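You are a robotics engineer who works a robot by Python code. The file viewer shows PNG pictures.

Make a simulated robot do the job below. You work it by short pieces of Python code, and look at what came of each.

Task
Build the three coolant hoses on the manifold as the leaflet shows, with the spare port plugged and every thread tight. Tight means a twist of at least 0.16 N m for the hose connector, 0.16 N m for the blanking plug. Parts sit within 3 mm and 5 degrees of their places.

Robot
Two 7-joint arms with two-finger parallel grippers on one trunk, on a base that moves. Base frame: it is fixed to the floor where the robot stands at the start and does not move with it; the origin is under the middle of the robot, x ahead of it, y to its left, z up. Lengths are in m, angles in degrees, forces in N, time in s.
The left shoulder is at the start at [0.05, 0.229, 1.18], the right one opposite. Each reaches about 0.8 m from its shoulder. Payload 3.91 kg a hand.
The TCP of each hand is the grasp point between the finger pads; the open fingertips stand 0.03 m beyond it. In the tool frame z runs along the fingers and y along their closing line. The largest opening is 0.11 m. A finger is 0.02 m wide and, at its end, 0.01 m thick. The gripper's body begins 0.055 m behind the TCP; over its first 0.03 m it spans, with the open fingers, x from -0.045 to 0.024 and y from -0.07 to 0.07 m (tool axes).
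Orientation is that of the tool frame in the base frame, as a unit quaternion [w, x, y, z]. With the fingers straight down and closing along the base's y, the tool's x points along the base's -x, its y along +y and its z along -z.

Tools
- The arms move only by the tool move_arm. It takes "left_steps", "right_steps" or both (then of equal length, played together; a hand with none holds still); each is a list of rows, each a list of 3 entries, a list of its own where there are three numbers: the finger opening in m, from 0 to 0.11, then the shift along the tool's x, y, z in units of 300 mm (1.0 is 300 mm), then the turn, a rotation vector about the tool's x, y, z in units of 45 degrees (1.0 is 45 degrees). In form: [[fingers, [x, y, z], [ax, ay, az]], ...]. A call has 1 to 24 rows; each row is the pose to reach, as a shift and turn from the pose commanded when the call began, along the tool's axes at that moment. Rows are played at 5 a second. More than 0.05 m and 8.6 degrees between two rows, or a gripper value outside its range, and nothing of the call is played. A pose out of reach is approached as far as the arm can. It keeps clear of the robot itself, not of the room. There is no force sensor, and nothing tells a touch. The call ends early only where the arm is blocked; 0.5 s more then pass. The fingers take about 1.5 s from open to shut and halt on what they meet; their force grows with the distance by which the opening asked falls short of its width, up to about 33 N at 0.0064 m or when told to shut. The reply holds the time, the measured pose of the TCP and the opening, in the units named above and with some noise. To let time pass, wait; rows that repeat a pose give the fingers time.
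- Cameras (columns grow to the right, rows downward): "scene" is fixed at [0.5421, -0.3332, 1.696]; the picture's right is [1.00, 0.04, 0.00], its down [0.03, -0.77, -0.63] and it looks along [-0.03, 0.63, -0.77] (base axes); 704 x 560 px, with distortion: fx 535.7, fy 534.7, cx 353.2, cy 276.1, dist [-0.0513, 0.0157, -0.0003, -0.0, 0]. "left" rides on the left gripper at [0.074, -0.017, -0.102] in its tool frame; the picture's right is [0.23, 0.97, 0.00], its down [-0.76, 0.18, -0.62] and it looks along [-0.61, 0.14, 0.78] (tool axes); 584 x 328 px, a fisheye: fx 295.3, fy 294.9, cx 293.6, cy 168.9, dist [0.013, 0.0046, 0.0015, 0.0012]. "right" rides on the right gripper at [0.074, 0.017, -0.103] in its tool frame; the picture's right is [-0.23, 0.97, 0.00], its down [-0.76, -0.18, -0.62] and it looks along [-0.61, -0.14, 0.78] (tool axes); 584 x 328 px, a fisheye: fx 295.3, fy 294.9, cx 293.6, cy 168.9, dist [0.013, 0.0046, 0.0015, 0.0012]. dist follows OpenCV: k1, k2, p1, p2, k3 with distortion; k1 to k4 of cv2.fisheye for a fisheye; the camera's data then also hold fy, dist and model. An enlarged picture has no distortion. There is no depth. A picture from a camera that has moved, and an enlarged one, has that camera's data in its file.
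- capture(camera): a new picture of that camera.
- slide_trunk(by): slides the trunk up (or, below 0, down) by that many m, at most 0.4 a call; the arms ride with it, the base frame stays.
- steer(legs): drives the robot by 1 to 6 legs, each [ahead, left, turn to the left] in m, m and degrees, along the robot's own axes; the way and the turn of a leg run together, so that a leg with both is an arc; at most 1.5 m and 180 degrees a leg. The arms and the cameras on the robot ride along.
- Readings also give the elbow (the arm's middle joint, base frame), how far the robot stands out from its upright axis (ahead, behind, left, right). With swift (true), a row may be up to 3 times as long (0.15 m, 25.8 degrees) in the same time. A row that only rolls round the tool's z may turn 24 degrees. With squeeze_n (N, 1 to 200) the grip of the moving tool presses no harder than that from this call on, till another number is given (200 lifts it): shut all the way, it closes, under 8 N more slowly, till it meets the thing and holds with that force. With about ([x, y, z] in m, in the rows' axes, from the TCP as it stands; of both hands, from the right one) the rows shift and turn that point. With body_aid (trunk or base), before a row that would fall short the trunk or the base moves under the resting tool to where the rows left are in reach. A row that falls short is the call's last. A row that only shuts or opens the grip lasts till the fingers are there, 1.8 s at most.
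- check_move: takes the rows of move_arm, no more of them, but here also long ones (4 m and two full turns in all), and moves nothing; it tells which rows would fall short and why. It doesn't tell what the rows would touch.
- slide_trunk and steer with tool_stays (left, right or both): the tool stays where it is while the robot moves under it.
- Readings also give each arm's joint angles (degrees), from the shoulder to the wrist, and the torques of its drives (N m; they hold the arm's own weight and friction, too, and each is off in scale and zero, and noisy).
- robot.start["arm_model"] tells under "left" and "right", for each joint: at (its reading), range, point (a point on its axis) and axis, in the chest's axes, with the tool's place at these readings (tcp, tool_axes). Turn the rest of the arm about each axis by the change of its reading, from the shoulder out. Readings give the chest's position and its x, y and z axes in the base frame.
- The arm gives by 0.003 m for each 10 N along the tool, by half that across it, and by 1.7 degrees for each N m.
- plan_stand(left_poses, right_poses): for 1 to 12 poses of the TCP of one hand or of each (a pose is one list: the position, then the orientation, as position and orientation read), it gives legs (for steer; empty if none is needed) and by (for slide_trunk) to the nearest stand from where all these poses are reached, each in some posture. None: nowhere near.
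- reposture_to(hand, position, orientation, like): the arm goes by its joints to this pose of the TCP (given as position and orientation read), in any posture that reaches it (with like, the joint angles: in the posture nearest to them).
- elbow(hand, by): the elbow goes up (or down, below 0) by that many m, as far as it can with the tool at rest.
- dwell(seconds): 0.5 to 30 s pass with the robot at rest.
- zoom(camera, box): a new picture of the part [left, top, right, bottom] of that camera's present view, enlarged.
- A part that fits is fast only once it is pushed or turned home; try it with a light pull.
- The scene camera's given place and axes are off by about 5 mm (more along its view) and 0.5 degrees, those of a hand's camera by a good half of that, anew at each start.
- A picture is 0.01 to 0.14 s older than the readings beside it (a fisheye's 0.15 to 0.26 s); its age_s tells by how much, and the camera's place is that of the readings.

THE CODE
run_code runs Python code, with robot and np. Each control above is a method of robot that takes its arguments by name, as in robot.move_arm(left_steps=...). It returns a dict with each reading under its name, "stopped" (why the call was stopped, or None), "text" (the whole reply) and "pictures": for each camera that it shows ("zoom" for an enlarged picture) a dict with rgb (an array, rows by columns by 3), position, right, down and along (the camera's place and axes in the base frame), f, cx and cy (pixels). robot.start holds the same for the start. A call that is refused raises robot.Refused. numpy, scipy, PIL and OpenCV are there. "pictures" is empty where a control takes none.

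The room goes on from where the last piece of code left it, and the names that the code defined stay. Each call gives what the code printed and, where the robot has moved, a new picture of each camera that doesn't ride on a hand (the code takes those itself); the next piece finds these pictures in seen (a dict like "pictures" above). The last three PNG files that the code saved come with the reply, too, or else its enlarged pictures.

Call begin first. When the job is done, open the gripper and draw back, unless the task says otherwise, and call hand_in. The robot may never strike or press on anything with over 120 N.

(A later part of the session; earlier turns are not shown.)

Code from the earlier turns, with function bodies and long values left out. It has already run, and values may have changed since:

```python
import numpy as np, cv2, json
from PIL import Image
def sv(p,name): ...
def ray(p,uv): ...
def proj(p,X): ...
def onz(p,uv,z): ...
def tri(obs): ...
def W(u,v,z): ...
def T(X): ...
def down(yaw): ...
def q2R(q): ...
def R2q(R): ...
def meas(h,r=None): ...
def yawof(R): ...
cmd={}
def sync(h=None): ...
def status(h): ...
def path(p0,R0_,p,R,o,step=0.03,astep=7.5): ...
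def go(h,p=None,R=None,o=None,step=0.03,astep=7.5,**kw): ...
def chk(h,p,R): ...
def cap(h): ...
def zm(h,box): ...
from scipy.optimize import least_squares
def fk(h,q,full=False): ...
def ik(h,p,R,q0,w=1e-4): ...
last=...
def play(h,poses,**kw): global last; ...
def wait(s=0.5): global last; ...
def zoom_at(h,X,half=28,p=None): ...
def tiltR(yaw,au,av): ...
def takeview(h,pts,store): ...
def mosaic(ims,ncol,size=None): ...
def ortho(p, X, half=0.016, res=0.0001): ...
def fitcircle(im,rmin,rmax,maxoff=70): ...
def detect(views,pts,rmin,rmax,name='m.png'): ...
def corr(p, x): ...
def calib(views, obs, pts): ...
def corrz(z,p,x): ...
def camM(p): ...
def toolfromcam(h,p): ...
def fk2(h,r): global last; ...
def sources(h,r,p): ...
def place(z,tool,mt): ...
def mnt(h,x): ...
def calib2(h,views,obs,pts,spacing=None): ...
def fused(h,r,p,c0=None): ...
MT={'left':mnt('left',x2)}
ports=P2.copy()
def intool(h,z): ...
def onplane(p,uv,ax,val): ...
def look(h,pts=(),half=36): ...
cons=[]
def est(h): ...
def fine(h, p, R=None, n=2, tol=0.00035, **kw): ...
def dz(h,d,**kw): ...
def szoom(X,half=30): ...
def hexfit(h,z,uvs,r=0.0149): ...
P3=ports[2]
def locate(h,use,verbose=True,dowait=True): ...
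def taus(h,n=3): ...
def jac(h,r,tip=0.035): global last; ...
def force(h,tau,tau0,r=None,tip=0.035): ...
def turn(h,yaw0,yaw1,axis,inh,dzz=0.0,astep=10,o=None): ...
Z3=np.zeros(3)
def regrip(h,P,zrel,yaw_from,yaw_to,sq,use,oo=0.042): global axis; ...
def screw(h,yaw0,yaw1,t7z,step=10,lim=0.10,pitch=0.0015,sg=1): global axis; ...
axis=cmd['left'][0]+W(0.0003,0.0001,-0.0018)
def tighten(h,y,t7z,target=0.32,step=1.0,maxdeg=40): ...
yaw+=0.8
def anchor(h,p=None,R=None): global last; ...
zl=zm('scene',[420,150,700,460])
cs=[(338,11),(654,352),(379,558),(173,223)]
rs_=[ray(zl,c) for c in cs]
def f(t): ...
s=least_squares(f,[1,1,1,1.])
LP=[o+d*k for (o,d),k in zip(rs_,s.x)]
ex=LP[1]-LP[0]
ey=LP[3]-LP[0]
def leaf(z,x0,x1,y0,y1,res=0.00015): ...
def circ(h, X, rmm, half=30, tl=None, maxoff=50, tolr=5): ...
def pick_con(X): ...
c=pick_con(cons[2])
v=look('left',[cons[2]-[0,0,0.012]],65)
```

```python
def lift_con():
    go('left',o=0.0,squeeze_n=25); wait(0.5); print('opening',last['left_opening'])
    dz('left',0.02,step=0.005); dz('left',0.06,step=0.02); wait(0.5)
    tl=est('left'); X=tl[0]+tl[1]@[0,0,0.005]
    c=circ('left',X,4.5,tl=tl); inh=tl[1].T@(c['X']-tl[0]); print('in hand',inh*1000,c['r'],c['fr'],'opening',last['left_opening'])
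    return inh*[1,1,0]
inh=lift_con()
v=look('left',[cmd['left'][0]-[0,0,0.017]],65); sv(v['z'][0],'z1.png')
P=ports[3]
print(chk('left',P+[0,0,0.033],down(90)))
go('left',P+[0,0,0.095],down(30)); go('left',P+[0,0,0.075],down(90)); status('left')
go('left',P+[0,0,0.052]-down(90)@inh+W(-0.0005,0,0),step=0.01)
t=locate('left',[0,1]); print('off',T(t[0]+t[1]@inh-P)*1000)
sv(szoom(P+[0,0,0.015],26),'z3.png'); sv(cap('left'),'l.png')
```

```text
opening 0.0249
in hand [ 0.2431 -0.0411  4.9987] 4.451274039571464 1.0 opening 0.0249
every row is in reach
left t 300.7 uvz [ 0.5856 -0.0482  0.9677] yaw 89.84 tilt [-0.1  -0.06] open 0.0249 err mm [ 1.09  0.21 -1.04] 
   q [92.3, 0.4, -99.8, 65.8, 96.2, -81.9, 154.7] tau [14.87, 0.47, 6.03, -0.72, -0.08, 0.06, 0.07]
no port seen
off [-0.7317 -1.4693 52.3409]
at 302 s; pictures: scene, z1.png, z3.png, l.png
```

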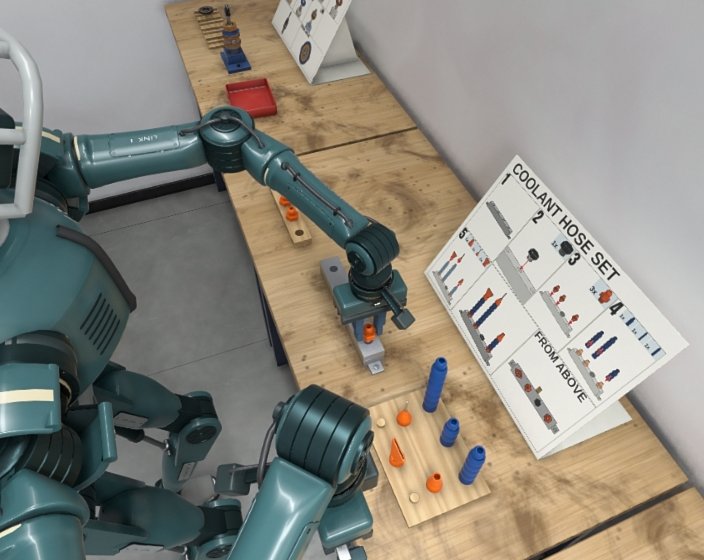

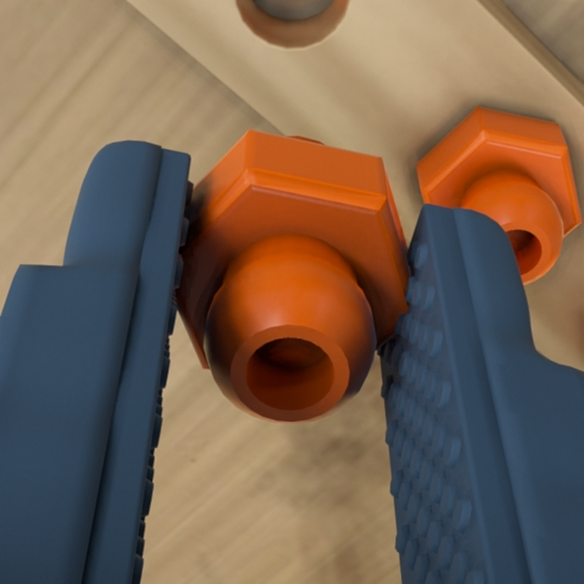

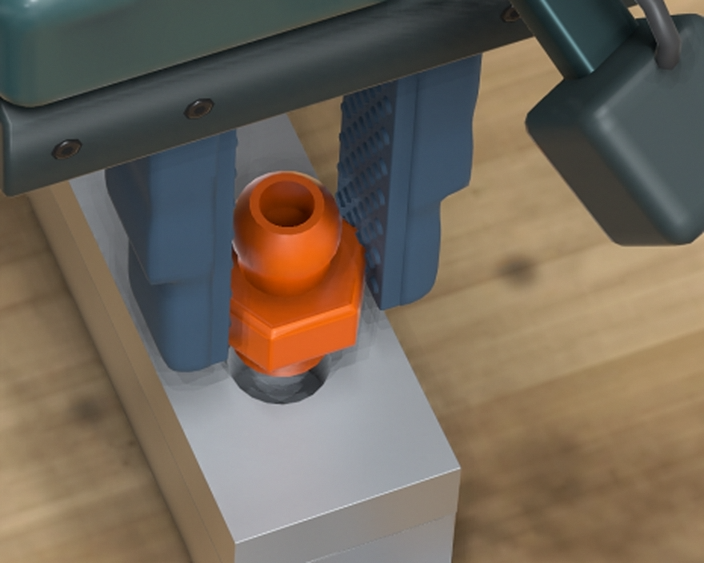

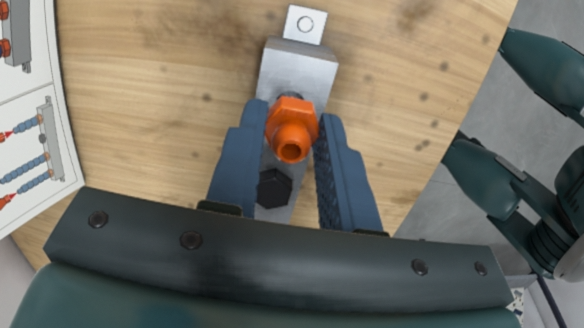

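```python
def align(P,inh,use,n=3,tol=0.0004):
    for i in range(n):
        t=locate('left',use,False); e=P-(t[0]+t[1]@inh); print('  off',np.round(T(-e)*1000,2)); e[2]=0
        if np.linalg.norm(e)<tol: break
        go('left',cmd['left'][0]+e*0.8)
def lower(P,inh,use,zs,tau0):
    for zr in zs:
        p=cmd['left'][0].copy(); p[2]=P[2]+zr; go('left',p,step=0.002)
        t=locate('left',use,False); F=force('left',taus('left',2),tau0)
        print('  cmd %.1f'%(zr*1000),'est',np.round(T(t[0]+t[1]@inh-P)*1000,2),'F',np.round(F,1))
        if F[2]>3 or np.hypot(F[0],F[1])>6: break
    return zr,F
align(P,inh,[])
tau0=taus('left',4); print(tau0)
zr,F=lower(P,inh,[],[0.046,0.043,0.040,0.038,0.036,0.0345],tau0)
sv(szoom(P+[0,0,0.015],26),'z3.png')
```

```text
no port seen
  off [-0.35 -0.9  52.4 ]
no port seen
  off [ 0.18  0.03 52.37]
[15.3525  0.06    5.9475 -0.315  -0.015   0.0025  0.0375]
no port seen
  cmd 46.0 est [-0.01 -0.13 46.47] F [ 0.1  0.1 -0. ]
no port seen
  cmd 43.0 est [ 0.46  0.09 43.13] F [ 0.1 -0.   0.1]
no port seen
  cmd 40.0 est [ 0.07  0.51 40.3 ] F [ 0.1  0.1 -0.1]
no port seen
  cmd 38.0 est [ 0.6   0.68 38.41] F [-0.2 -0.6  0. ]
no port seen
  cmd 36.0 est [ 0.21  0.07 36.34] F [-0.3 -0.8  2. ]
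no port seen
  cmd 34.5 est [ 0.57  0.26 35.44] F [-0.2 -0.2  4.6]
at 315 s; pictures: scene, z3.png
```

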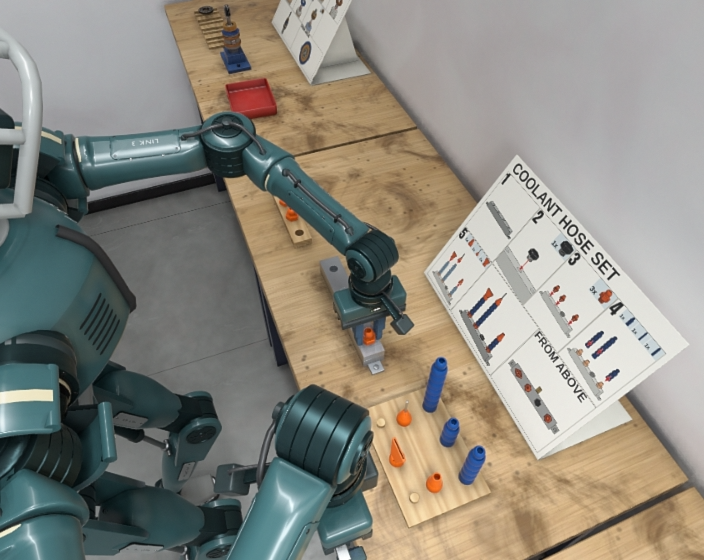

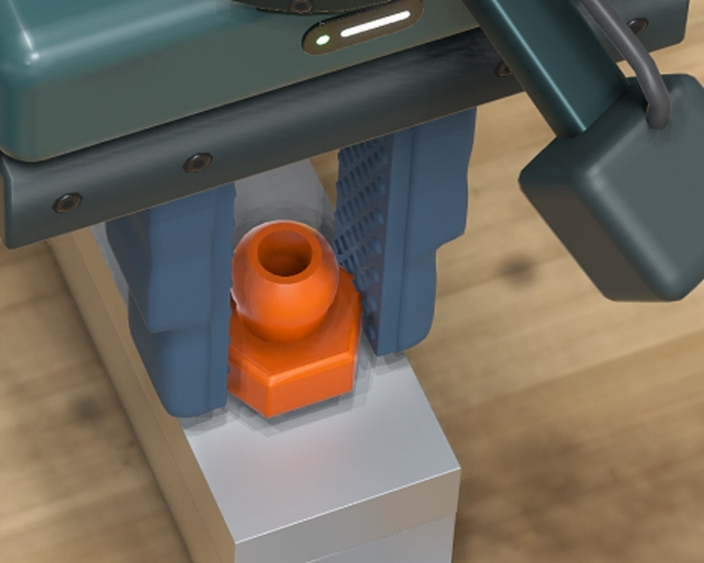

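```python
def zread(h):
    a,b,c=sources(h,last,cap(h)); return (a[0][2]+b[0][2])/2
def stroke(h,y0,y1,inh,t7z,step=30,lim=0.13,pitch=0.0014):
    global axis
    y=y0; log=[]; hit=False
    while y>y1+1e-6:
        st=min(step,y-y1); d=-pitch*st/360
        turn(h,y,y-st,axis,inh,dzz=d,astep=10); y-=st; axis=axis+[0,0,d]
        t7=last[h+'_joint torques'][6]-t7z
        if abs(t7)>lim: wait(0.5); t7=taus(h,3)[6]-t7z
        log.append((y,round(float(t7),2)))
        if abs(t7)>lim: hit=True; break
    F=force(h,taus(h,2),tau0)
    print(log,'open',last[h+'_opening'],'F',np.round(F,1),'z %.1f'%((zread(h)-P[2])*1000),'cmd %.1f'%((axis[2]-P[2])*1000)); return y,hit
def regrip2(h,yf,yt,zrel,sq):
    global axis
    go(h,o=0.042); axis=cmd[h][0].copy()
    mid=(yf+yt)/2; zs=[]; xy=[]
    for a,b in ((yf,mid),(mid,yt)):
        turn(h,a,b,axis,Z3,astep=20); wait(0.5); zs.append(zread(h)); xy.append(est(h)[0])
    e=P-np.mean(xy,0); e[2]=P[2]+zrel-np.mean(zs); print('regrip trim',np.round(T(e)*1000,2))
    if np.abs(e).max()>0.004: raise RuntimeError('large trim')
    go(h,axis+e*[0.7,0.7,1]); cmd[h]=(np.r_[cmd[h][0][:2],P[2]+zrel],cmd[h][1]); axis=cmd[h][0].copy()
    go(h,o=0.0,squeeze_n=sq); wait(0.5); print('  opening',last[h+'_opening'],'F',np.round(force(h,taus(h,2),tau0),1))
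def first_stroke():
    global axis
    axis=cmd['left'][0]+cmd['left'][1]@inh
    y,hit=stroke('left',90,-210,inh,0.035)
    if hit: return y,hit
    dz('left',0.004); wait(0.5); F=force('left',taus('left',3),tau0); print('pull test F',np.round(F,1),'z %.1f'%((zread('left')-P[2])*1000)); dz('left',-0.0028)
    if F[2]>-2: raise RuntimeError('thread not caught')
    return y,hit
yaw,hit=first_stroke()
for zr in (0.0352,0.034):
    if hit: break
    regrip2('left',-210,90,zr,20)
    yaw,hit=stroke('left',90,-210,Z3,0.035,step=20)
sv(szoom(P+[0,0,0.015],26),'z3.png'); status('left')
```

```text
[(60, -0.07), (30, 0.04), (0, -0.03), (-30, -0.06), (-60, -0.05), (-90, -0.05), (-120, -0.02), (-150, -0.04), (-180, -0.12), (-210, -0.03)] open 0.0249 F [-0.8 -0.8  7.5] z 36.0 cmd 33.3
pull test F [ 1.9 -3.  -0.5] z 36.0
Traceback (most recent call last):
  File "code39", line 34, in <module>
    yaw,hit=first_stroke()
            ~~~~~~~~~~~~^^
  File "code39", line 32, in first_stroke
    if F[2]>-2: raise RuntimeError('thread not caught')
                ^^^^^^^^^^^^^^^^^^^^^^^^^^^^^^^^^^^^^^^
RuntimeError: thread not caught
at 327 s; pictures: scene
```

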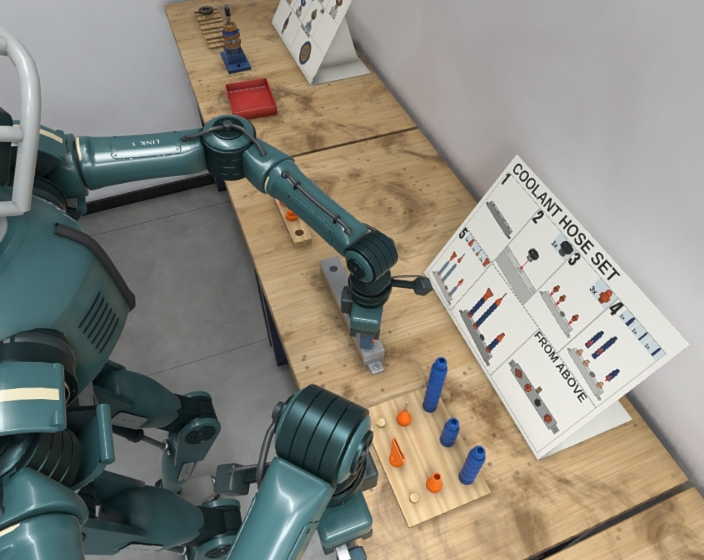

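```python
a=szoom(P+[0,0,0.015],26)
dz('left',0.005); wait(0.5); F=force('left',taus('left',3),tau0); print('pull test F',np.round(F,1),'z %.1f'%((zread('left')-P[2])*1000),'cmd',(cmd['left'][0][2]-P[2])*1000)
b=szoom(P+[0,0,0.015],26); dz('left',-0.003)
Image.fromarray(mosaic([a['rgb'],b['rgb']],2)).save('m.png')
```

```text
pull test F [ 2.8 -2.5 -6.3] z 36.0 cmd 39.53333333333342
at 330 s; pictures: scene, m.png
```

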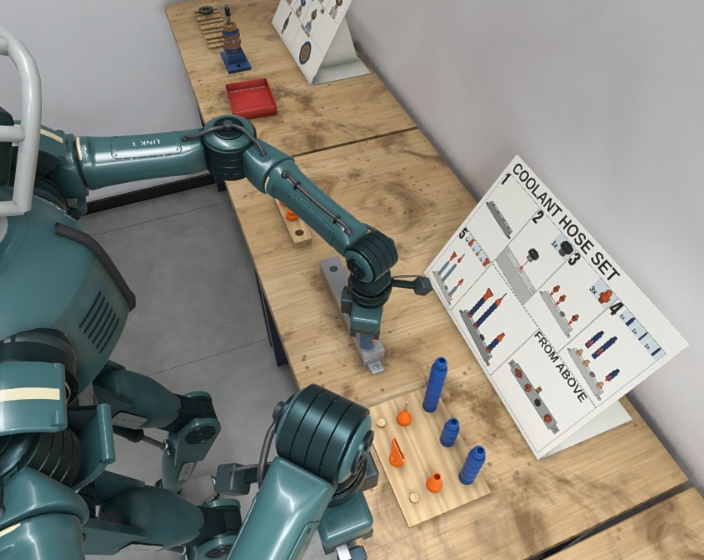

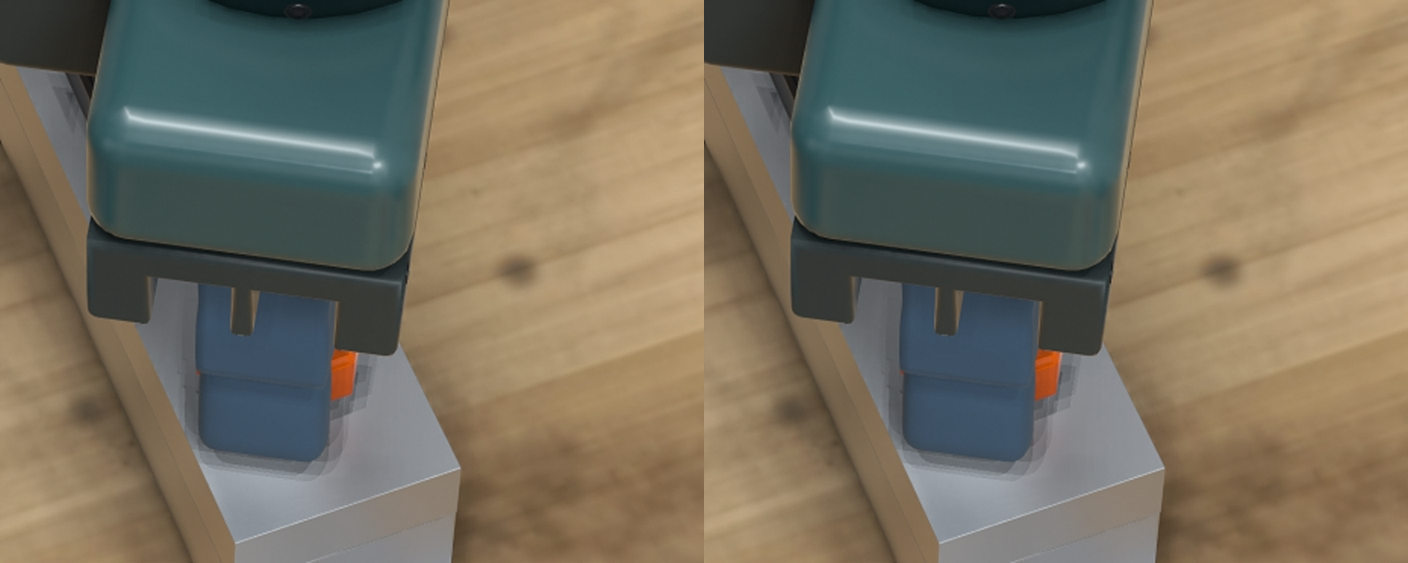

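```python
def later_strokes():
    hit=False
    for zr in (0.0352,0.034):
        regrip2('left',-210,90,zr,20)
        y,hit=stroke('left',90,-210,Z3,0.035,step=20)
        if hit: return y,hit
    regrip2('left',-210,90,0.033,20)
    y,hit=stroke('left',90,-30,Z3,0.035,step=15,lim=0.11)
    if not hit: y,hit=stroke('left',-30,-210,Z3,0.035,step=4,lim=0.11)
    return y,hit
yaw,hit=later_strokes()
sv(szoom(P+[0,0,0.015],26),'z3.png'); status('left')
v=look('left',[P+[0,0,0.016]],65); sv(v['z'][0],'z1.png')
```

```text
regrip trim [ 0.32 -0.41 -2.11]
  opening 0.0253 F [-0.1 -0.   0.4]
[(70, -0.04), (50, 0.04), (30, -0.01), (10, -0.01), (-10, 0.0), (-30, -0.07), (-50, -0.02), (-70, -0.04), (-90, -0.09), (-110, -0.04), (-130, -0.05), (-150, -0.07), (-170, -0.02), (-190, -0.01), (-210, 0.02)] open 0.0253 F [-0.1 -2.2  2.5] z 33.7 cmd 34.0
regrip trim [ 0.03 -0.62  1.58]
  opening 0.0253 F [ 0.3 -0.2  0.1]
[(70, -0.06), (50, 0.0), (30, -0.04), (10, -0.05), (-10, -0.11), (-30, -0.03), (-50, 0.0), (-70, -0.09), (-90, -0.03), (-110, 0.02), (-130, -0.03), (-150, -0.05), (-170, -0.09), (-190, 0.01), (-210, 0.0)] open 0.0253 F [-3.   2.   2.4] z 33.4 cmd 32.8
regrip trim [-0.42  0.11  0.12]
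  opening 0.025 F [0.5 0.2 0.4]
[(75, -0.05), (60, -0.07), (45, -0.02), (30, -0.02), (15, 0.04), (0, -0.03), (-15, 0.05), (-30, -0.04)] open 0.025 F [0.3 0.4 2.5] z 34.1 cmd 32.5
[(-34, -0.01), (-38, -0.05), (-42, -0.03), (-46, 0.01), (-50, -0.07), (-54, -0.09), (-58, -0.04), (-62, -0.07), (-66, -0.04), (-70, -0.11), (-74, -0.12)] open 0.025 F [0.2 0.  0.7] z 32.8 cmd 32.4
left t 393.3 uvz [ 0.5848 -0.0478  0.9259] yaw -73.67 tilt [0. 0.] open 0.025 err mm [ 0.8  0.5 -0.2] 
   q [84.3, 0.0, -98.0, 64.0, 88.3, -80.2, -9.3] tau [14.96, -0.72, 5.63, 0.13, -0.03, -0.04, -0.08]
at 394 s; pictures: scene, z3.png, z1.png
```

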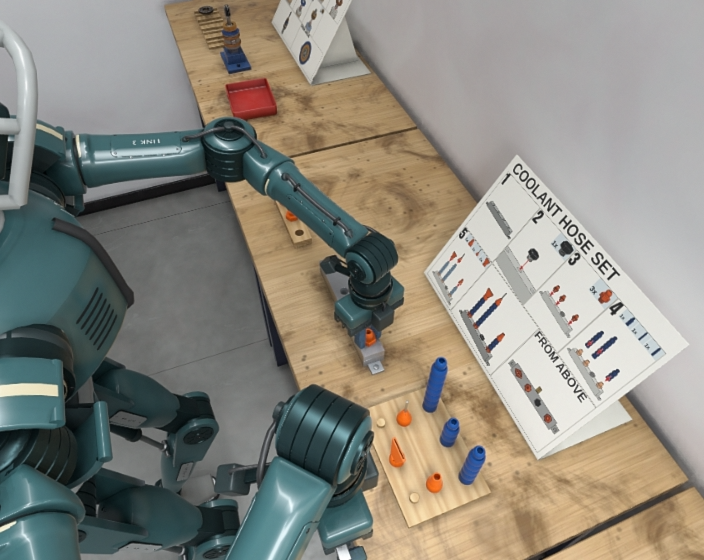

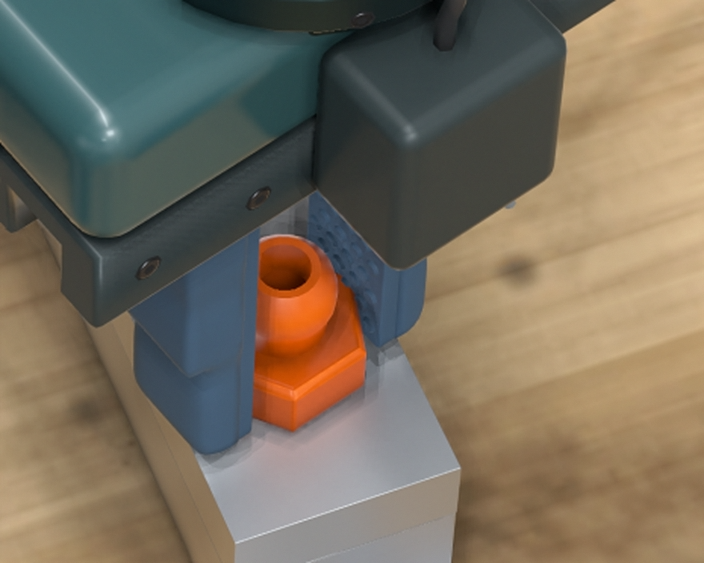

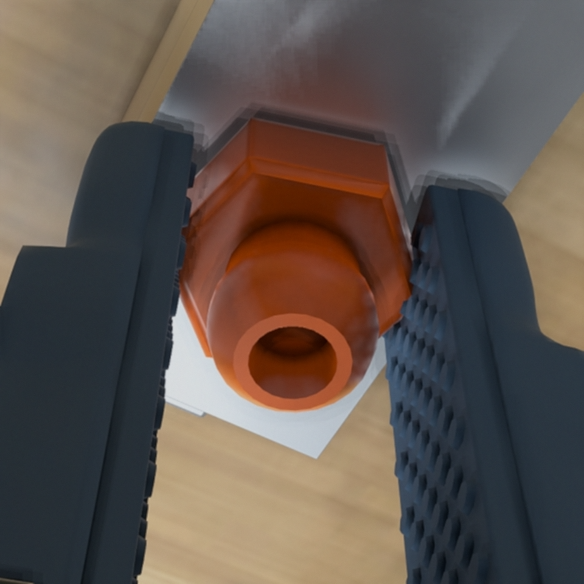

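```python
go('left',o=0.0,squeeze_n=25); wait(0.5)
yaw=tighten('left',yaw,0.035,target=0.32); status('left')
sv(szoom(P+[0,0,0.015],26),'z3.png')
```

```text
[(-74, -0.145, 0.0249), (-75.0, -0.16, 0.0249), (-76.0, -0.153, 0.0249), (-77.0, -0.168, 0.0249), (-78.0, -0.175, 0.0249), (-79.0, -0.208, 0.0249), (-80.0, -0.213, 0.0249), (-81.0, -0.198, 0.0249), (-82.0, -0.23, 0.0249), (-83.0, -0.24, 0.0249), (-84.0, -0.28, 0.0249), (-85.0, -0.253, 0.0249), (-86.0, -0.265, 0.0249), (-87.0, -0.225, 0.0249), (-88.0, -0.27, 0.0249), (-89.0, -0.272, 0.0249), (-90.0, -0.26, 0.0249), (-91.0, -0.247, 0.0249), (-92.0, -0.445, 0.0249)]
left t 441.9 uvz [ 0.5849 -0.0478  0.9259] yaw -91.14 tilt [-0.1  -0.06] open 0.0249 err mm [ 0.89  0.46 -0.2 ] 
   q [83.9, 0.0, -97.4, 63.8, 87.8, -80.6, -26.8] tau [15.24, -0.8, 5.98, 0.87, -0.23, 0.0, -0.38]
at 442 s; pictures: scene, z3.png
```

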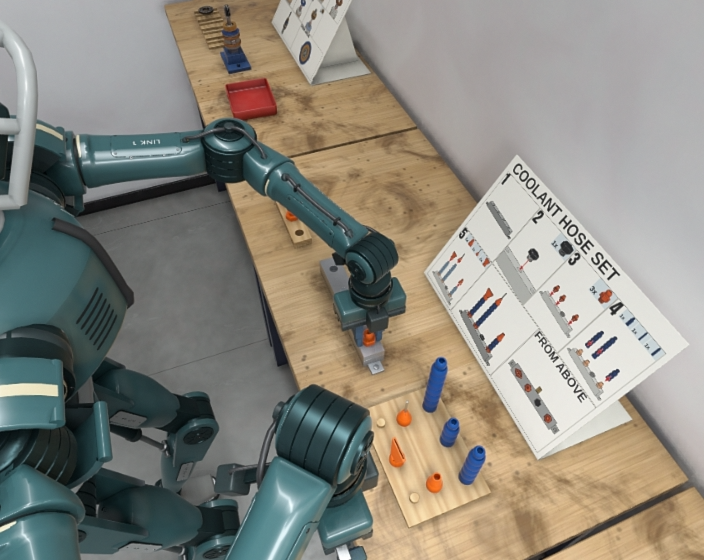

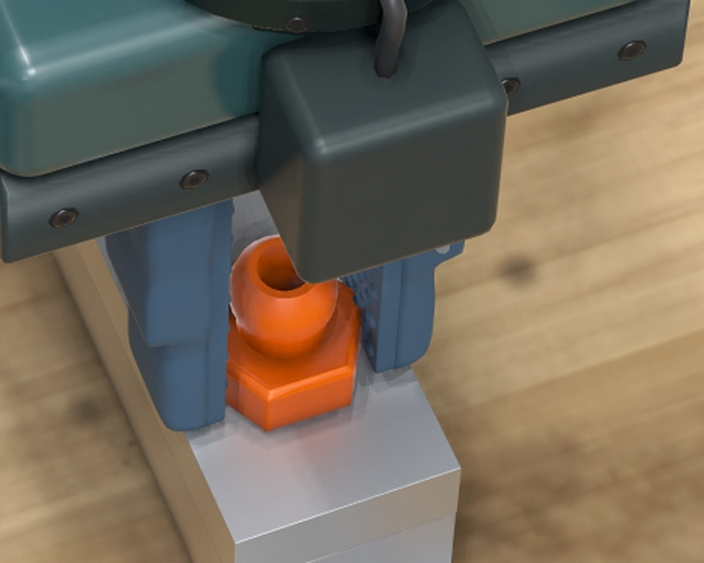

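```python
def release(yaw):
    turn('left',yaw,yaw+0.8,axis,Z3)
    go('left',o=0.042); dz('left',0.035,step=0.012); dz('left',0.035); go('left',R=down(0))
def carry(P,inh,use):
    global tau0
    go('left',P+[0,0,0.10],down(30)); go('left',P+[0,0,0.075],down(90))
    go('left',P+[0,0,0.052]-down(90)@inh+W(-0.0005,0,0),step=0.01)
    align(P,inh,use)
    tau0=taus('left',4); print(tau0)
    return lower(P,inh,use,[0.046,0.043,0.040,0.038,0.036,0.0345],tau0)
release(yaw)
c=pick_con(cons[1]); assert c['fr']>0.8
inh=lift_con(); assert 0.024<last['left_opening']<0.0265 and np.linalg.norm(inh)<0.002
P=ports[1]
zr,F=carry(P,inh,[0])
sv(szoom(P+[0,0,0.015],26),'z3.png'); sv(szoom(ports[3]+[0,0,0.015],26),'z2.png')
```

```text
bore r 4.45 fr 1.00 seen [0.5523 0.3165 0.9055] tool [0.5518 0.3169 0.9108] off [ 0.4439 -0.4194  0.    ]
bore r 4.44 fr 1.00 seen [0.5516 0.316  0.9055] tool [0.5519 0.3152 0.9107] off [-0.3111  0.7857  0.    ]
opening 0.0247
in hand [ 0.0224 -0.1199  4.9999] 4.4276364504756565 1.0 opening 0.0247
no port seen
  off [-0.51  0.07 51.87]
  off [ 0.65 -0.33 51.79]
no port seen
  off [-0.3   0.3  51.84]
[14.7775 -0.0675  6.5025  1.5775 -0.0175  0.      0.0475]
  cmd 46.0 est [-0.32  0.05 46.33] F [ 0. -0.  0.]
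  cmd 43.0 est [-0.25 -0.24 43.37] F [ 0.1  0.1 -0.4]
  cmd 40.0 est [-0.16  0.13 39.32] F [-0.1  0.1 -0.2]
  cmd 38.0 est [-0.2   0.33 38.18] F [0.1 0.1 0. ]
  cmd 36.0 est [-0.02 -0.07 37.26] F [ 1.2 -0.4  2.7]
  cmd 34.5 est [-0.07  0.11 37.06] F [ 2.2 -0.3  6.1]
at 479 s; pictures: scene, z3.png, z2.png
```

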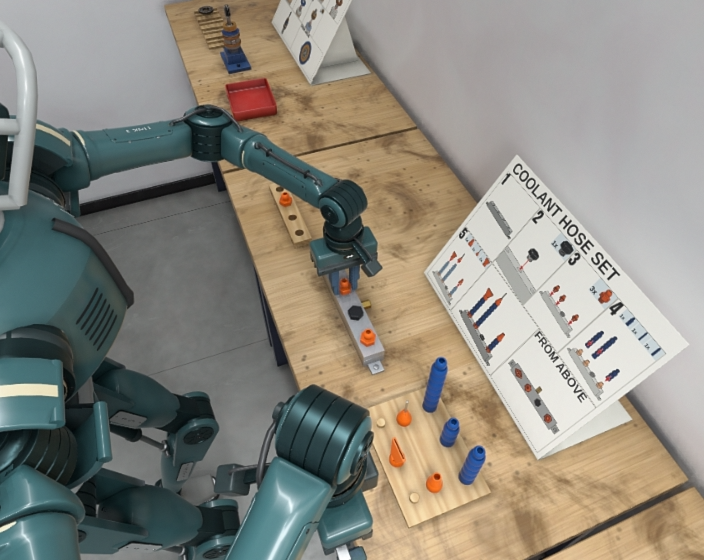

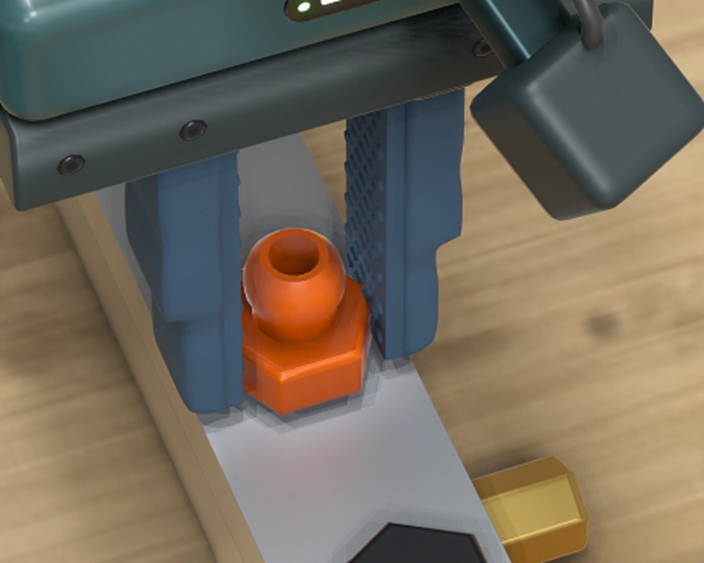

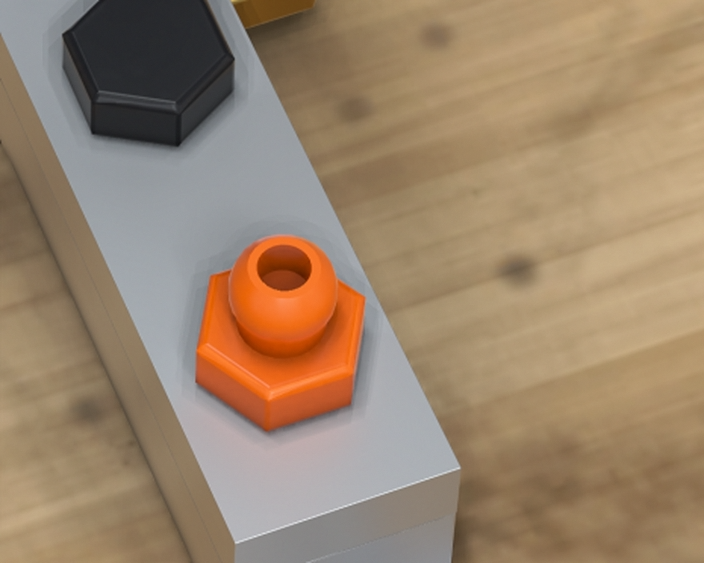

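```python
def first_stroke():
    global axis
    axis=cmd['left'][0]+cmd['left'][1]@inh
    y,hit=stroke('left',90,-210,inh,0.035)
    if hit: return y,hit
    dz('left',0.006); wait(0.5); F=force('left',taus('left',3),tau0); print('pull test F',np.round(F,1),'z %.1f'%((zread('left')-P[2])*1000)); dz('left',-0.0035)
    if F[2]>-2: raise RuntimeError('pull test unclear')
    return y,hit
yaw,hit=first_stroke()
if not hit: yaw,hit=later_strokes()
print(yaw,hit)
if hit and -85<yaw<-55:
    go('left',o=0.0,squeeze_n=25); wait(0.5)
    yaw=tighten('left',yaw,0.035,target=0.32)
status('left'); sv(szoom(P+[0,0,0.015],26),'z3.png')
```

```text
[(60, -0.04), (30, -0.03), (0, -0.02), (-30, -0.05), (-60, -0.05), (-90, -0.03), (-120, -0.07), (-150, -0.03), (-180, -0.03), (-210, -0.01)] open 0.0247 F [-0.3  1.   4.2] z 36.1 cmd 33.3
pull test F [-0.8 -0.8 -8.4] z 36.2
regrip trim [ 0.31  0.7  -0.72]
  opening 0.0254 F [-0.1  0.4  2.6]
[(70, -0.08), (50, -0.07), (30, -0.06), (10, -0.04), (-10, -0.1), (-30, 0.01), (-50, -0.01), (-70, -0.09), (-90, 0.01), (-110, -0.04), (-130, 0.04), (-150, -0.03), (-170, 0.02), (-190, -0.04), (-210, -0.02)] open 0.0254 F [-0.6 -1.7  3.5] z 35.5 cmd 34.0
regrip trim [ 0.17 -0.57 -0.11]
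  opening 0.0249 F [-0.1  0.1 -0.4]
[(70, -0.06), (50, -0.03), (30, -0.05), (10, -0.06), (-10, -0.07), (-30, -0.05), (-50, -0.08), (-70, 0.0), (-90, -0.08), (-110, -0.02), (-130, 0.04), (-150, 0.01), (-170, 0.04), (-190, -0.04), (-210, -0.05)] open 0.0249 F [ 2.  -1.6 -0.1] z 32.1 cmd 32.8
regrip trim [-0.4   0.35  0.5 ]
  opening 0.0251 F [ 0.3 -0.1  0.6]
[(75, -0.04), (60, -0.04), (45, 0.04), (30, -0.02), (15, 0.07), (0, -0.1), (-15, -0.06), (-30, -0.02)] open 0.0251 F [-0.4 -0.2 -0.4] z 33.0 cmd 32.5
[(-34, -0.09), (-38, -0.06), (-42, -0.05), (-46, -0.06), (-50, -0.04), (-54, -0.02), (-58, 0.0), (-62, -0.07), (-66, -0.11), (-70, -0.09), (-74, -0.14)] open 0.0251 F [-0.3 -0.2  0.4] z 32.7 cmd 32.4
-74 True
[(-74, -0.11, 0.0251), (-75.0, -0.128, 0.0251), (-76.0, -0.143, 0.0251), (-77.0, -0.14, 0.0251), (-78.0, -0.182, 0.0251), (-79.0, -0.22, 0.0251), (-80.0, -0.173, 0.0251), (-81.0, -0.23, 0.0251), (-82.0, -0.215, 0.0251), (-83.0, -0.25, 0.0251), (-84.0, -0.26, 0.0251), (-85.0, -0.238, 0.0251), (-86.0, -0.258, 0.0251), (-87.0, -0.26, 0.0251), (-88.0, -0.245, 0.0251), (-89.0, -0.243, 0.0251), (-90.0, -0.233, 0.0251), (-91.0, -0.25, 0.0251), (-92.0, -0.358, 0.0251)]
left t 605.8 uvz [0.5844 0.0713 0.9271] yaw -91.49 tilt [ 0.06 -0.1 ] open 0.0251 err mm [ 1.05 -0.42  0.92] 
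   q [80.6, 21.1, -91.9, 81.7, 82.0, -83.4, -30.3] tau [14.78, -0.15, 6.58, 1.43, -0.13, -0.02, -0.29]
at 606 s; pictures: scene, z3.png
```

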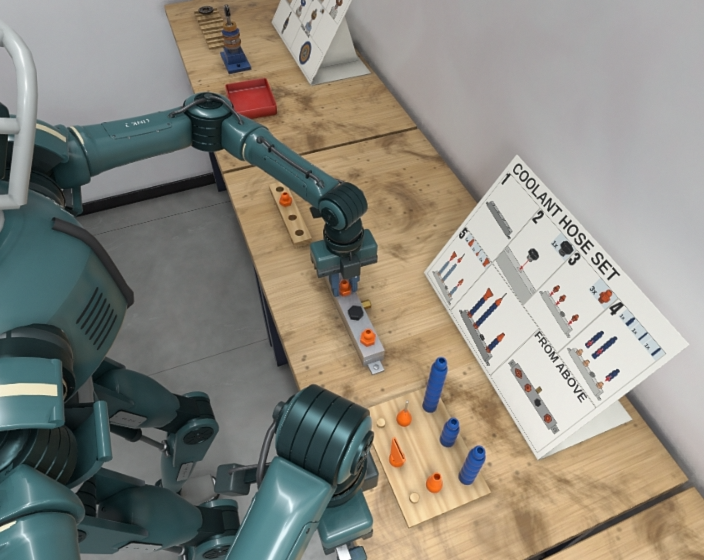

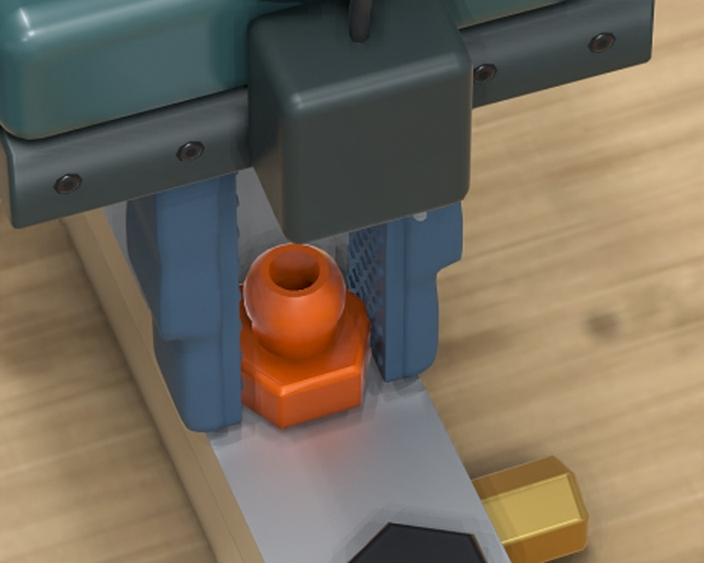

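```python
release(yaw)
c=pick_con(cons[0]); assert c['fr']>0.8
inh=lift_con(); assert 0.024<last['left_opening']<0.0265 and np.linalg.norm(inh)<0.002
P=ports[0]
zr,F=carry(P,inh,[])
sv(szoom(P+[0,0,0.015],26),'z3.png'); status('left')
```

```text
bore r 4.46 fr 1.00 seen [0.5519 0.3662 0.9055] tool [0.5513 0.3655 0.9107] off [0.6193 0.6493 0.    ]
bore r 4.45 fr 1.00 seen [0.5519 0.366  0.9055] tool [0.5518 0.3664 0.9106] off [ 0.1014 -0.3774  0.    ]
opening 0.0249
in hand [ 0.083  -0.0965  5.0001] 4.437443178231275 1.0 opening 0.0249
no port seen
  off [-0.55 -0.34 51.64]
no port seen
  off [-0.23 -0.34 51.69]
no port seen
  off [ 0.44  0.81 52.48]
[14.2925  0.485   6.6125  1.9675 -0.02   -0.0025  0.0475]
no port seen
  cmd 46.0 est [-0.27 -0.24 46.32] F [-0.   0.1  0.3]
no port seen
  cmd 43.0 est [-0.64 -0.26 43.2 ] F [ 0.2  0.1 -0.2]
no port seen
  cmd 40.0 est [ 0.06  0.13 39.96] F [ 0.1  0.1 -0.1]
no port seen
  cmd 38.0 est [-0.15  0.08 37.82] F [ 0.8 -0.3 -1.5]
no port seen
  cmd 36.0 est [-0.02 -0.29 36.61] F [0.1 0.3 2.7]
no port seen
  cmd 34.5 est [ 0.72 -0.18 35.73] F [-0.5  0.8  6.6]
left t 641.0 uvz [0.5835 0.1307 0.9304] yaw 90.00 tilt [-0.06  0.1 ] open 0.0249 err mm [ 0.39 -0.8   2.13] 
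   q [70.2, 29.4, -76.1, 86.6, 72.6, -92.6, 144.6] tau [11.7, 0.49, 4.44, 1.5, 0.03, 0.23, 0.07]
at 641 s; pictures: scene, z3.png
```

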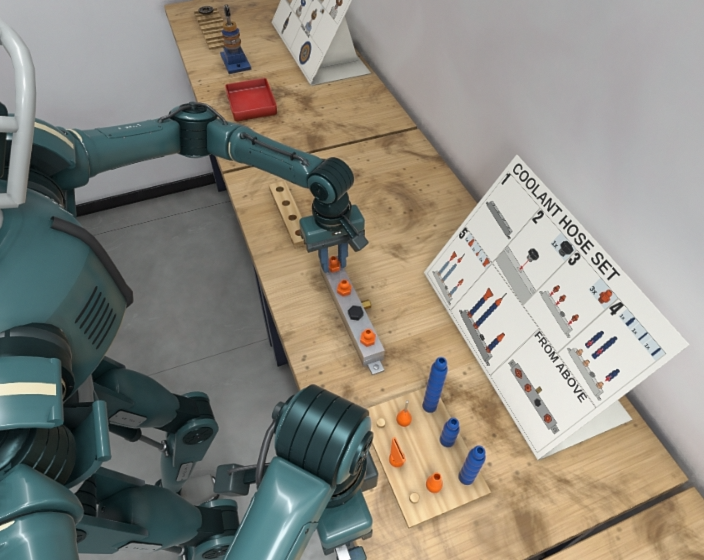

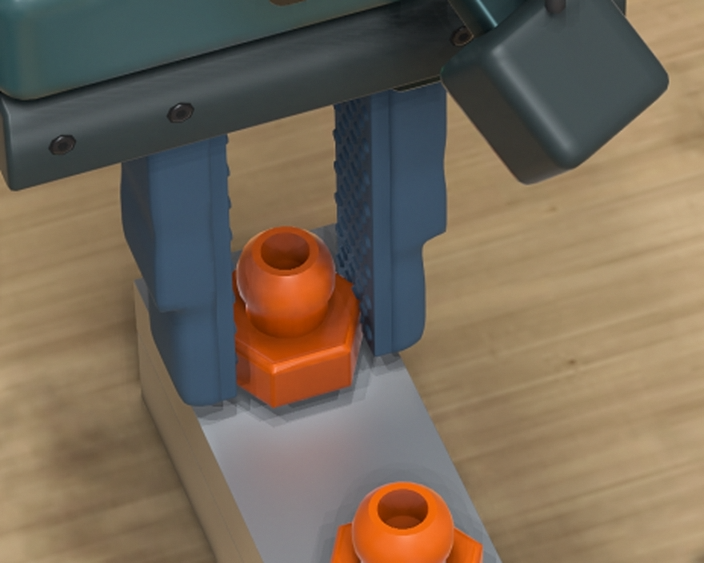

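```python
yaw,hit=first_stroke()
if not hit: yaw,hit=later_strokes()
print(yaw,hit)
if hit and -85<yaw<-55:
    go('left',o=0.0,squeeze_n=25); wait(0.5)
    yaw=tighten('left',yaw,0.035,target=0.32)
status('left'); sv(szoom(P+[0,0,0.015],26),'z3.png')
```

```text
[(60, -0.09), (30, -0.08), (0, -0.04), (-30, -0.09), (-60, -0.05), (-90, -0.03), (-120, -0.07), (-150, -0.04), (-180, -0.06), (-210, -0.03)] open 0.0249 F [ 1.3 -0.6  6.1] z 35.9 cmd 33.3
pull test F [ 0.6  1.7 -7.6] z 35.9
regrip trim [ 0.28  0.13 -0.73]
  opening 0.0251 F [-0.1  0.1  0.8]
[(70, 0.0), (50, -0.07), (30, -0.05), (10, -0.03), (-10, -0.05), (-30, -0.04), (-50, -0.04), (-70, -0.06), (-90, 0.0), (-110, -0.02), (-130, -0.05), (-150, -0.06), (-170, -0.07), (-190, -0.07), (-210, -0.04)] open 0.0251 F [ 2.2 -1.3  0.1] z 34.7 cmd 34.0
regrip trim [ 0.67 -0.11  0.34]
  opening 0.0251 F [0.2 0.2 0.1]
[(70, 0.08), (50, -0.02), (30, -0.06), (10, -0.03), (-10, -0.05), (-30, -0.01), (-50, -0.07), (-70, -0.04), (-90, -0.05), (-110, -0.02), (-130, -0.08), (-150, -0.02), (-170, -0.03), (-190, 0.0), (-210, -0.05)] open 0.0251 F [-2.9  0.3 -2.5] z 33.2 cmd 32.8
regrip trim [-0.29  0.3  -0.11]
  opening 0.0249 F [ 0.2 -0.1  0. ]
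[(75, -0.06), (60, -0.01), (45, -0.08), (30, 0.0), (15, -0.01), (0, -0.07), (-15, -0.03), (-30, -0.08)] open 0.0249 F [-0.1 -0.3  0.5] z 32.0 cmd 32.5
[(-34, -0.07), (-38, -0.05), (-42, -0.02), (-46, -0.03), (-50, -0.04), (-54, -0.01), (-58, -0.04), (-62, -0.09), (-66, -0.01), (-70, -0.09), (-74, -0.12)] open 0.0249 F [-0.2 -0.4  0.1] z 32.1 cmd 32.4
-74 True
[(-74, -0.168, 0.0253), (-75.0, -0.128, 0.0253), (-76.0, -0.165, 0.0253), (-77.0, -0.182, 0.0253), (-78.0, -0.193, 0.0253), (-79.0, -0.21, 0.0253), (-80.0, -0.205, 0.0253), (-81.0, -0.215, 0.0253), (-82.0, -0.247, 0.0253), (-83.0, -0.238, 0.0253), (-84.0, -0.248, 0.0253), (-85.0, -0.247, 0.0253), (-86.0, -0.247, 0.0253), (-87.0, -0.285, 0.0253), (-88.0, -0.263, 0.0253), (-89.0, -0.272, 0.0253), (-90.0, -0.24, 0.0253), (-91.0, -0.263, 0.0253), (-92.0, -0.505, 0.0249)]
left t 768.6 uvz [0.5836 0.1313 0.9258] yaw -91.08 tilt [0.1  0.06] open 0.0249 err mm [ 0.09 -0.31 -0.33] 
   q [77.8, 30.4, -87.9, 86.7, 79.6, -85.4, -34.7] tau [14.48, -0.08, 6.53, 1.36, -0.16, -0.01, -0.46]
at 769 s; pictures: scene, z3.png
```

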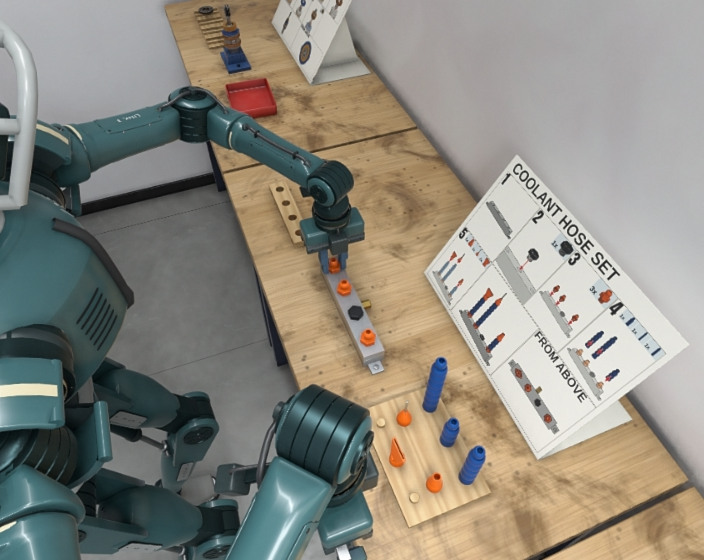

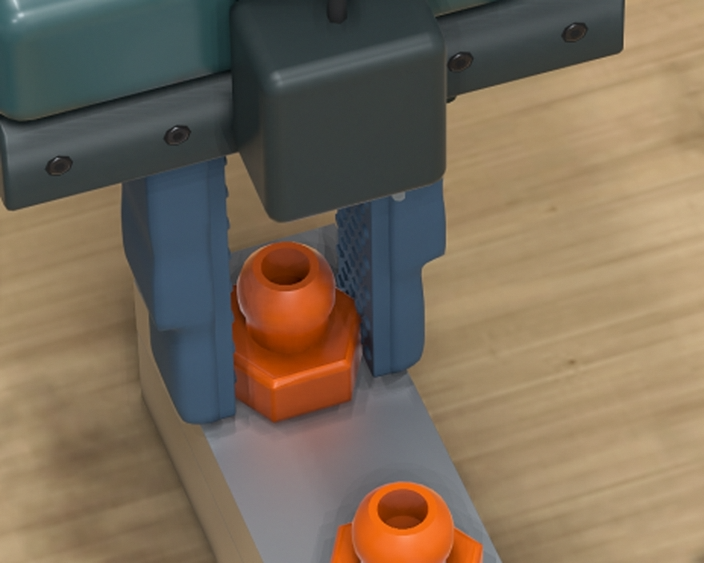

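```python
release(yaw)
go('left',W(0.58,0.06,1.0),down(0),o=0.11); anchor('left')
tops=[ports[k]+[0,0,0.0275] for k in (0,1,3)]
ob=[[],[],[]]
for (u,v_,z_,yw) in [(0.58,0.06,1.0,0),(0.58,0.03,1.01,-90),(0.58,0.04,1.01,-170)]:
    go('left',W(u,v_,z_),down(yw)); wait(0.6)
    for k in range(3):
        c=circ('left',tops[k],4.45)
        if c and c['fr']>0.8: ob[k].append((c['z'],c['uv']))
for k in range(3):
    if len(ob[k])>1: X,e=tri(ob[k]); print(T(X),e,T(X-tops[k])*1000)
go('left',R=down(-80)); go('left',W(0.52,0.36,1.10),down(0))
last=robot.steer(legs=[[0.02,0.10,0]]); sync(); print(last['text'])
```

```text
[0.5834 0.1317 0.9213] [0.26 0.26] [0.0473 0.1519 0.0232]
[0.5838 0.0715 0.9215] [0.15 0.29 0.39] [ 0.072  -0.0266  0.1551]
[ 0.5846 -0.0484  0.9214] [0.12 0.31 0.41] [0.0714 0.0081 0.1217]
t: 793.5
left_position: [0.3141, 0.634, 1.1007]
left_orientation: [0.0, -0.198, 0.98, -0.001]
left_opening: 0.1098
left_joint angles: [88.0, 66.5, -71.2, 100.9, 92.6, -106.8, 34.4]
left_joint torques: [10.46, 0.28, 6.3, 0.17, -0.02, 0.03, 0.06]
left_elbow: [0.0295, 0.6698, 1.2018]
right_position: [0.4957, -0.0702, 1.1204]
right_orientation: [0.0, -0.2, 0.98, 0.0]
right_opening: 0.11
right_joint angles: [97.9, 83.1, -75.5, 122.6, -76.6, 108.2, -138.2]
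right_joint torques: [6.04, -1.43, 8.39, 1.21, 0.04, -0.08, -0.04]
right_elbow: [0.3612, -0.3207, 1.2114]
trunk travel left (down, up): [-0.42, 0.083]
robot x, y, heading: [0.0506, 0.1316, 22.9]
stands out: [0.486, 0.295, 0.572, 0.597]
chest position: [0.0515, 0.1311, 1.2002]
chest axes: [[0.9196, 0.3929, 0.0], [-0.3929, 0.9196, -0.0004], [-0.0002, 0.0004, 1.0]]
at 793 s; pictures: scene, 1576_zoom.png, 1578_zoom.png, 1580_zoom.png
```

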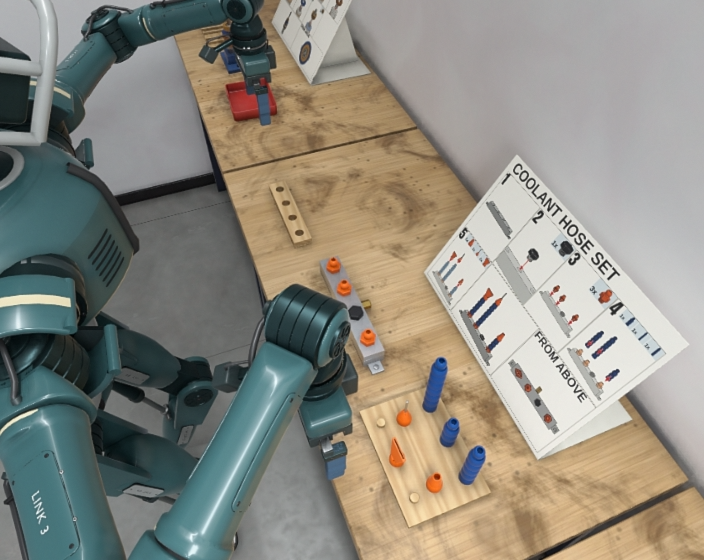

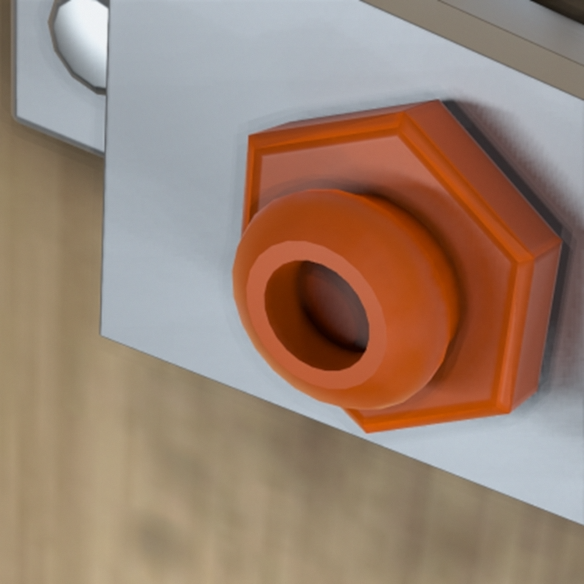

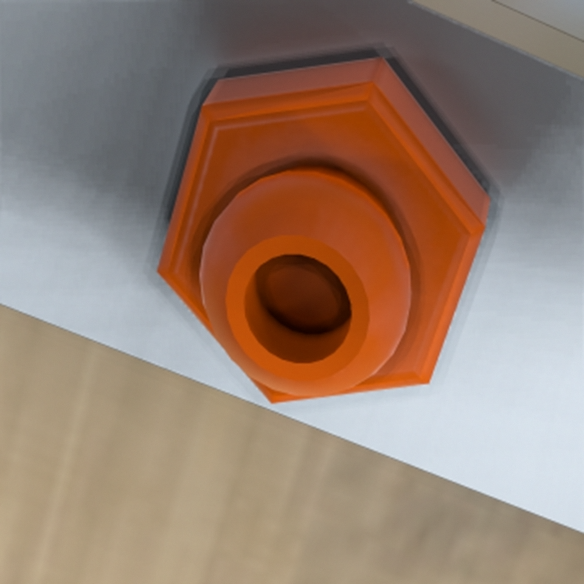

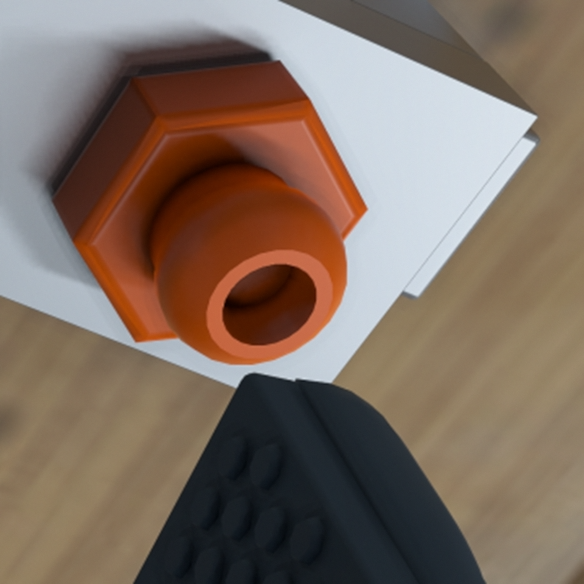

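```python
tops=[np.r_[ports[k][:2],0.9214] for k in (0,1,3)]
CH0=np.array(last['chest position'])
c=chk('right',W(0.58,0.04,1.10),down(0)); print(c); assert 'every row' in c
go('right',W(0.55,0.0,1.12),down(0)); anchor('right',W(0.58,0.04,1.08),down(0)); status('right')
viewsR=[]
for (u,v_,z_,yw,au,av) in [(0.58,0.04,1.03,0,0,0),(0.58,0.04,1.0,0,0,0),(0.58,0.06,1.0,45,0,0),(0.58,0.04,1.02,0,0,-15),(0.58,0.04,1.02,0,0,15),(0.58,0.04,1.02,0,-15,0),(0.58,0.04,1.02,0,15,0),(0.58,0.04,1.01,-45,0,0),(0.58,0.03,1.01,-90,0,0),(0.58,0.04,1.01,-135,0,0),(0.58,0.04,1.01,-180,0,0),(0.58,0.04,1.04,-180,0,0),(0.58,0.03,1.04,-90,0,0)]:
    go('right',W(u,v_,z_),tiltR(yw,au,av)); takeview('right',tops,viewsR)
status('right')
Image.fromarray(mosaic([v['p']['rgb'] for v in viewsR],3,(438,246))).save('m2.png')
obsR=detect(viewsR,tops,40,50); print(len(obsR))
```

```text
every row is in reach
right t 796.8 uvz [0.5805 0.0398 1.0787] yaw 0.07 tilt [-0.05 -0.22] open 0.11 err mm [ 0.52 -0.16 -1.3 ] 
   q [94.3, 21.7, -83.2, 87.5, -86.2, 98.6, -113.6] tau [12.27, 0.05, 9.67, 1.42, -0.02, -0.27, 0.01]
right t 823.0 uvz [0.5802 0.0313 1.0397] yaw -90.25 tilt [-0.22 -0.28] open 0.11 err mm [ 0.15  1.31 -0.3 ] 
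   q [89.3, 23.9, -84.5, 90.0, -90.6, 95.4, -23.7] tau [11.82, 0.12, 9.82, 1.8, 0.12, -0.19, 0.0]
34
at 823 s; pictures: scene, m2.png, m.png
```

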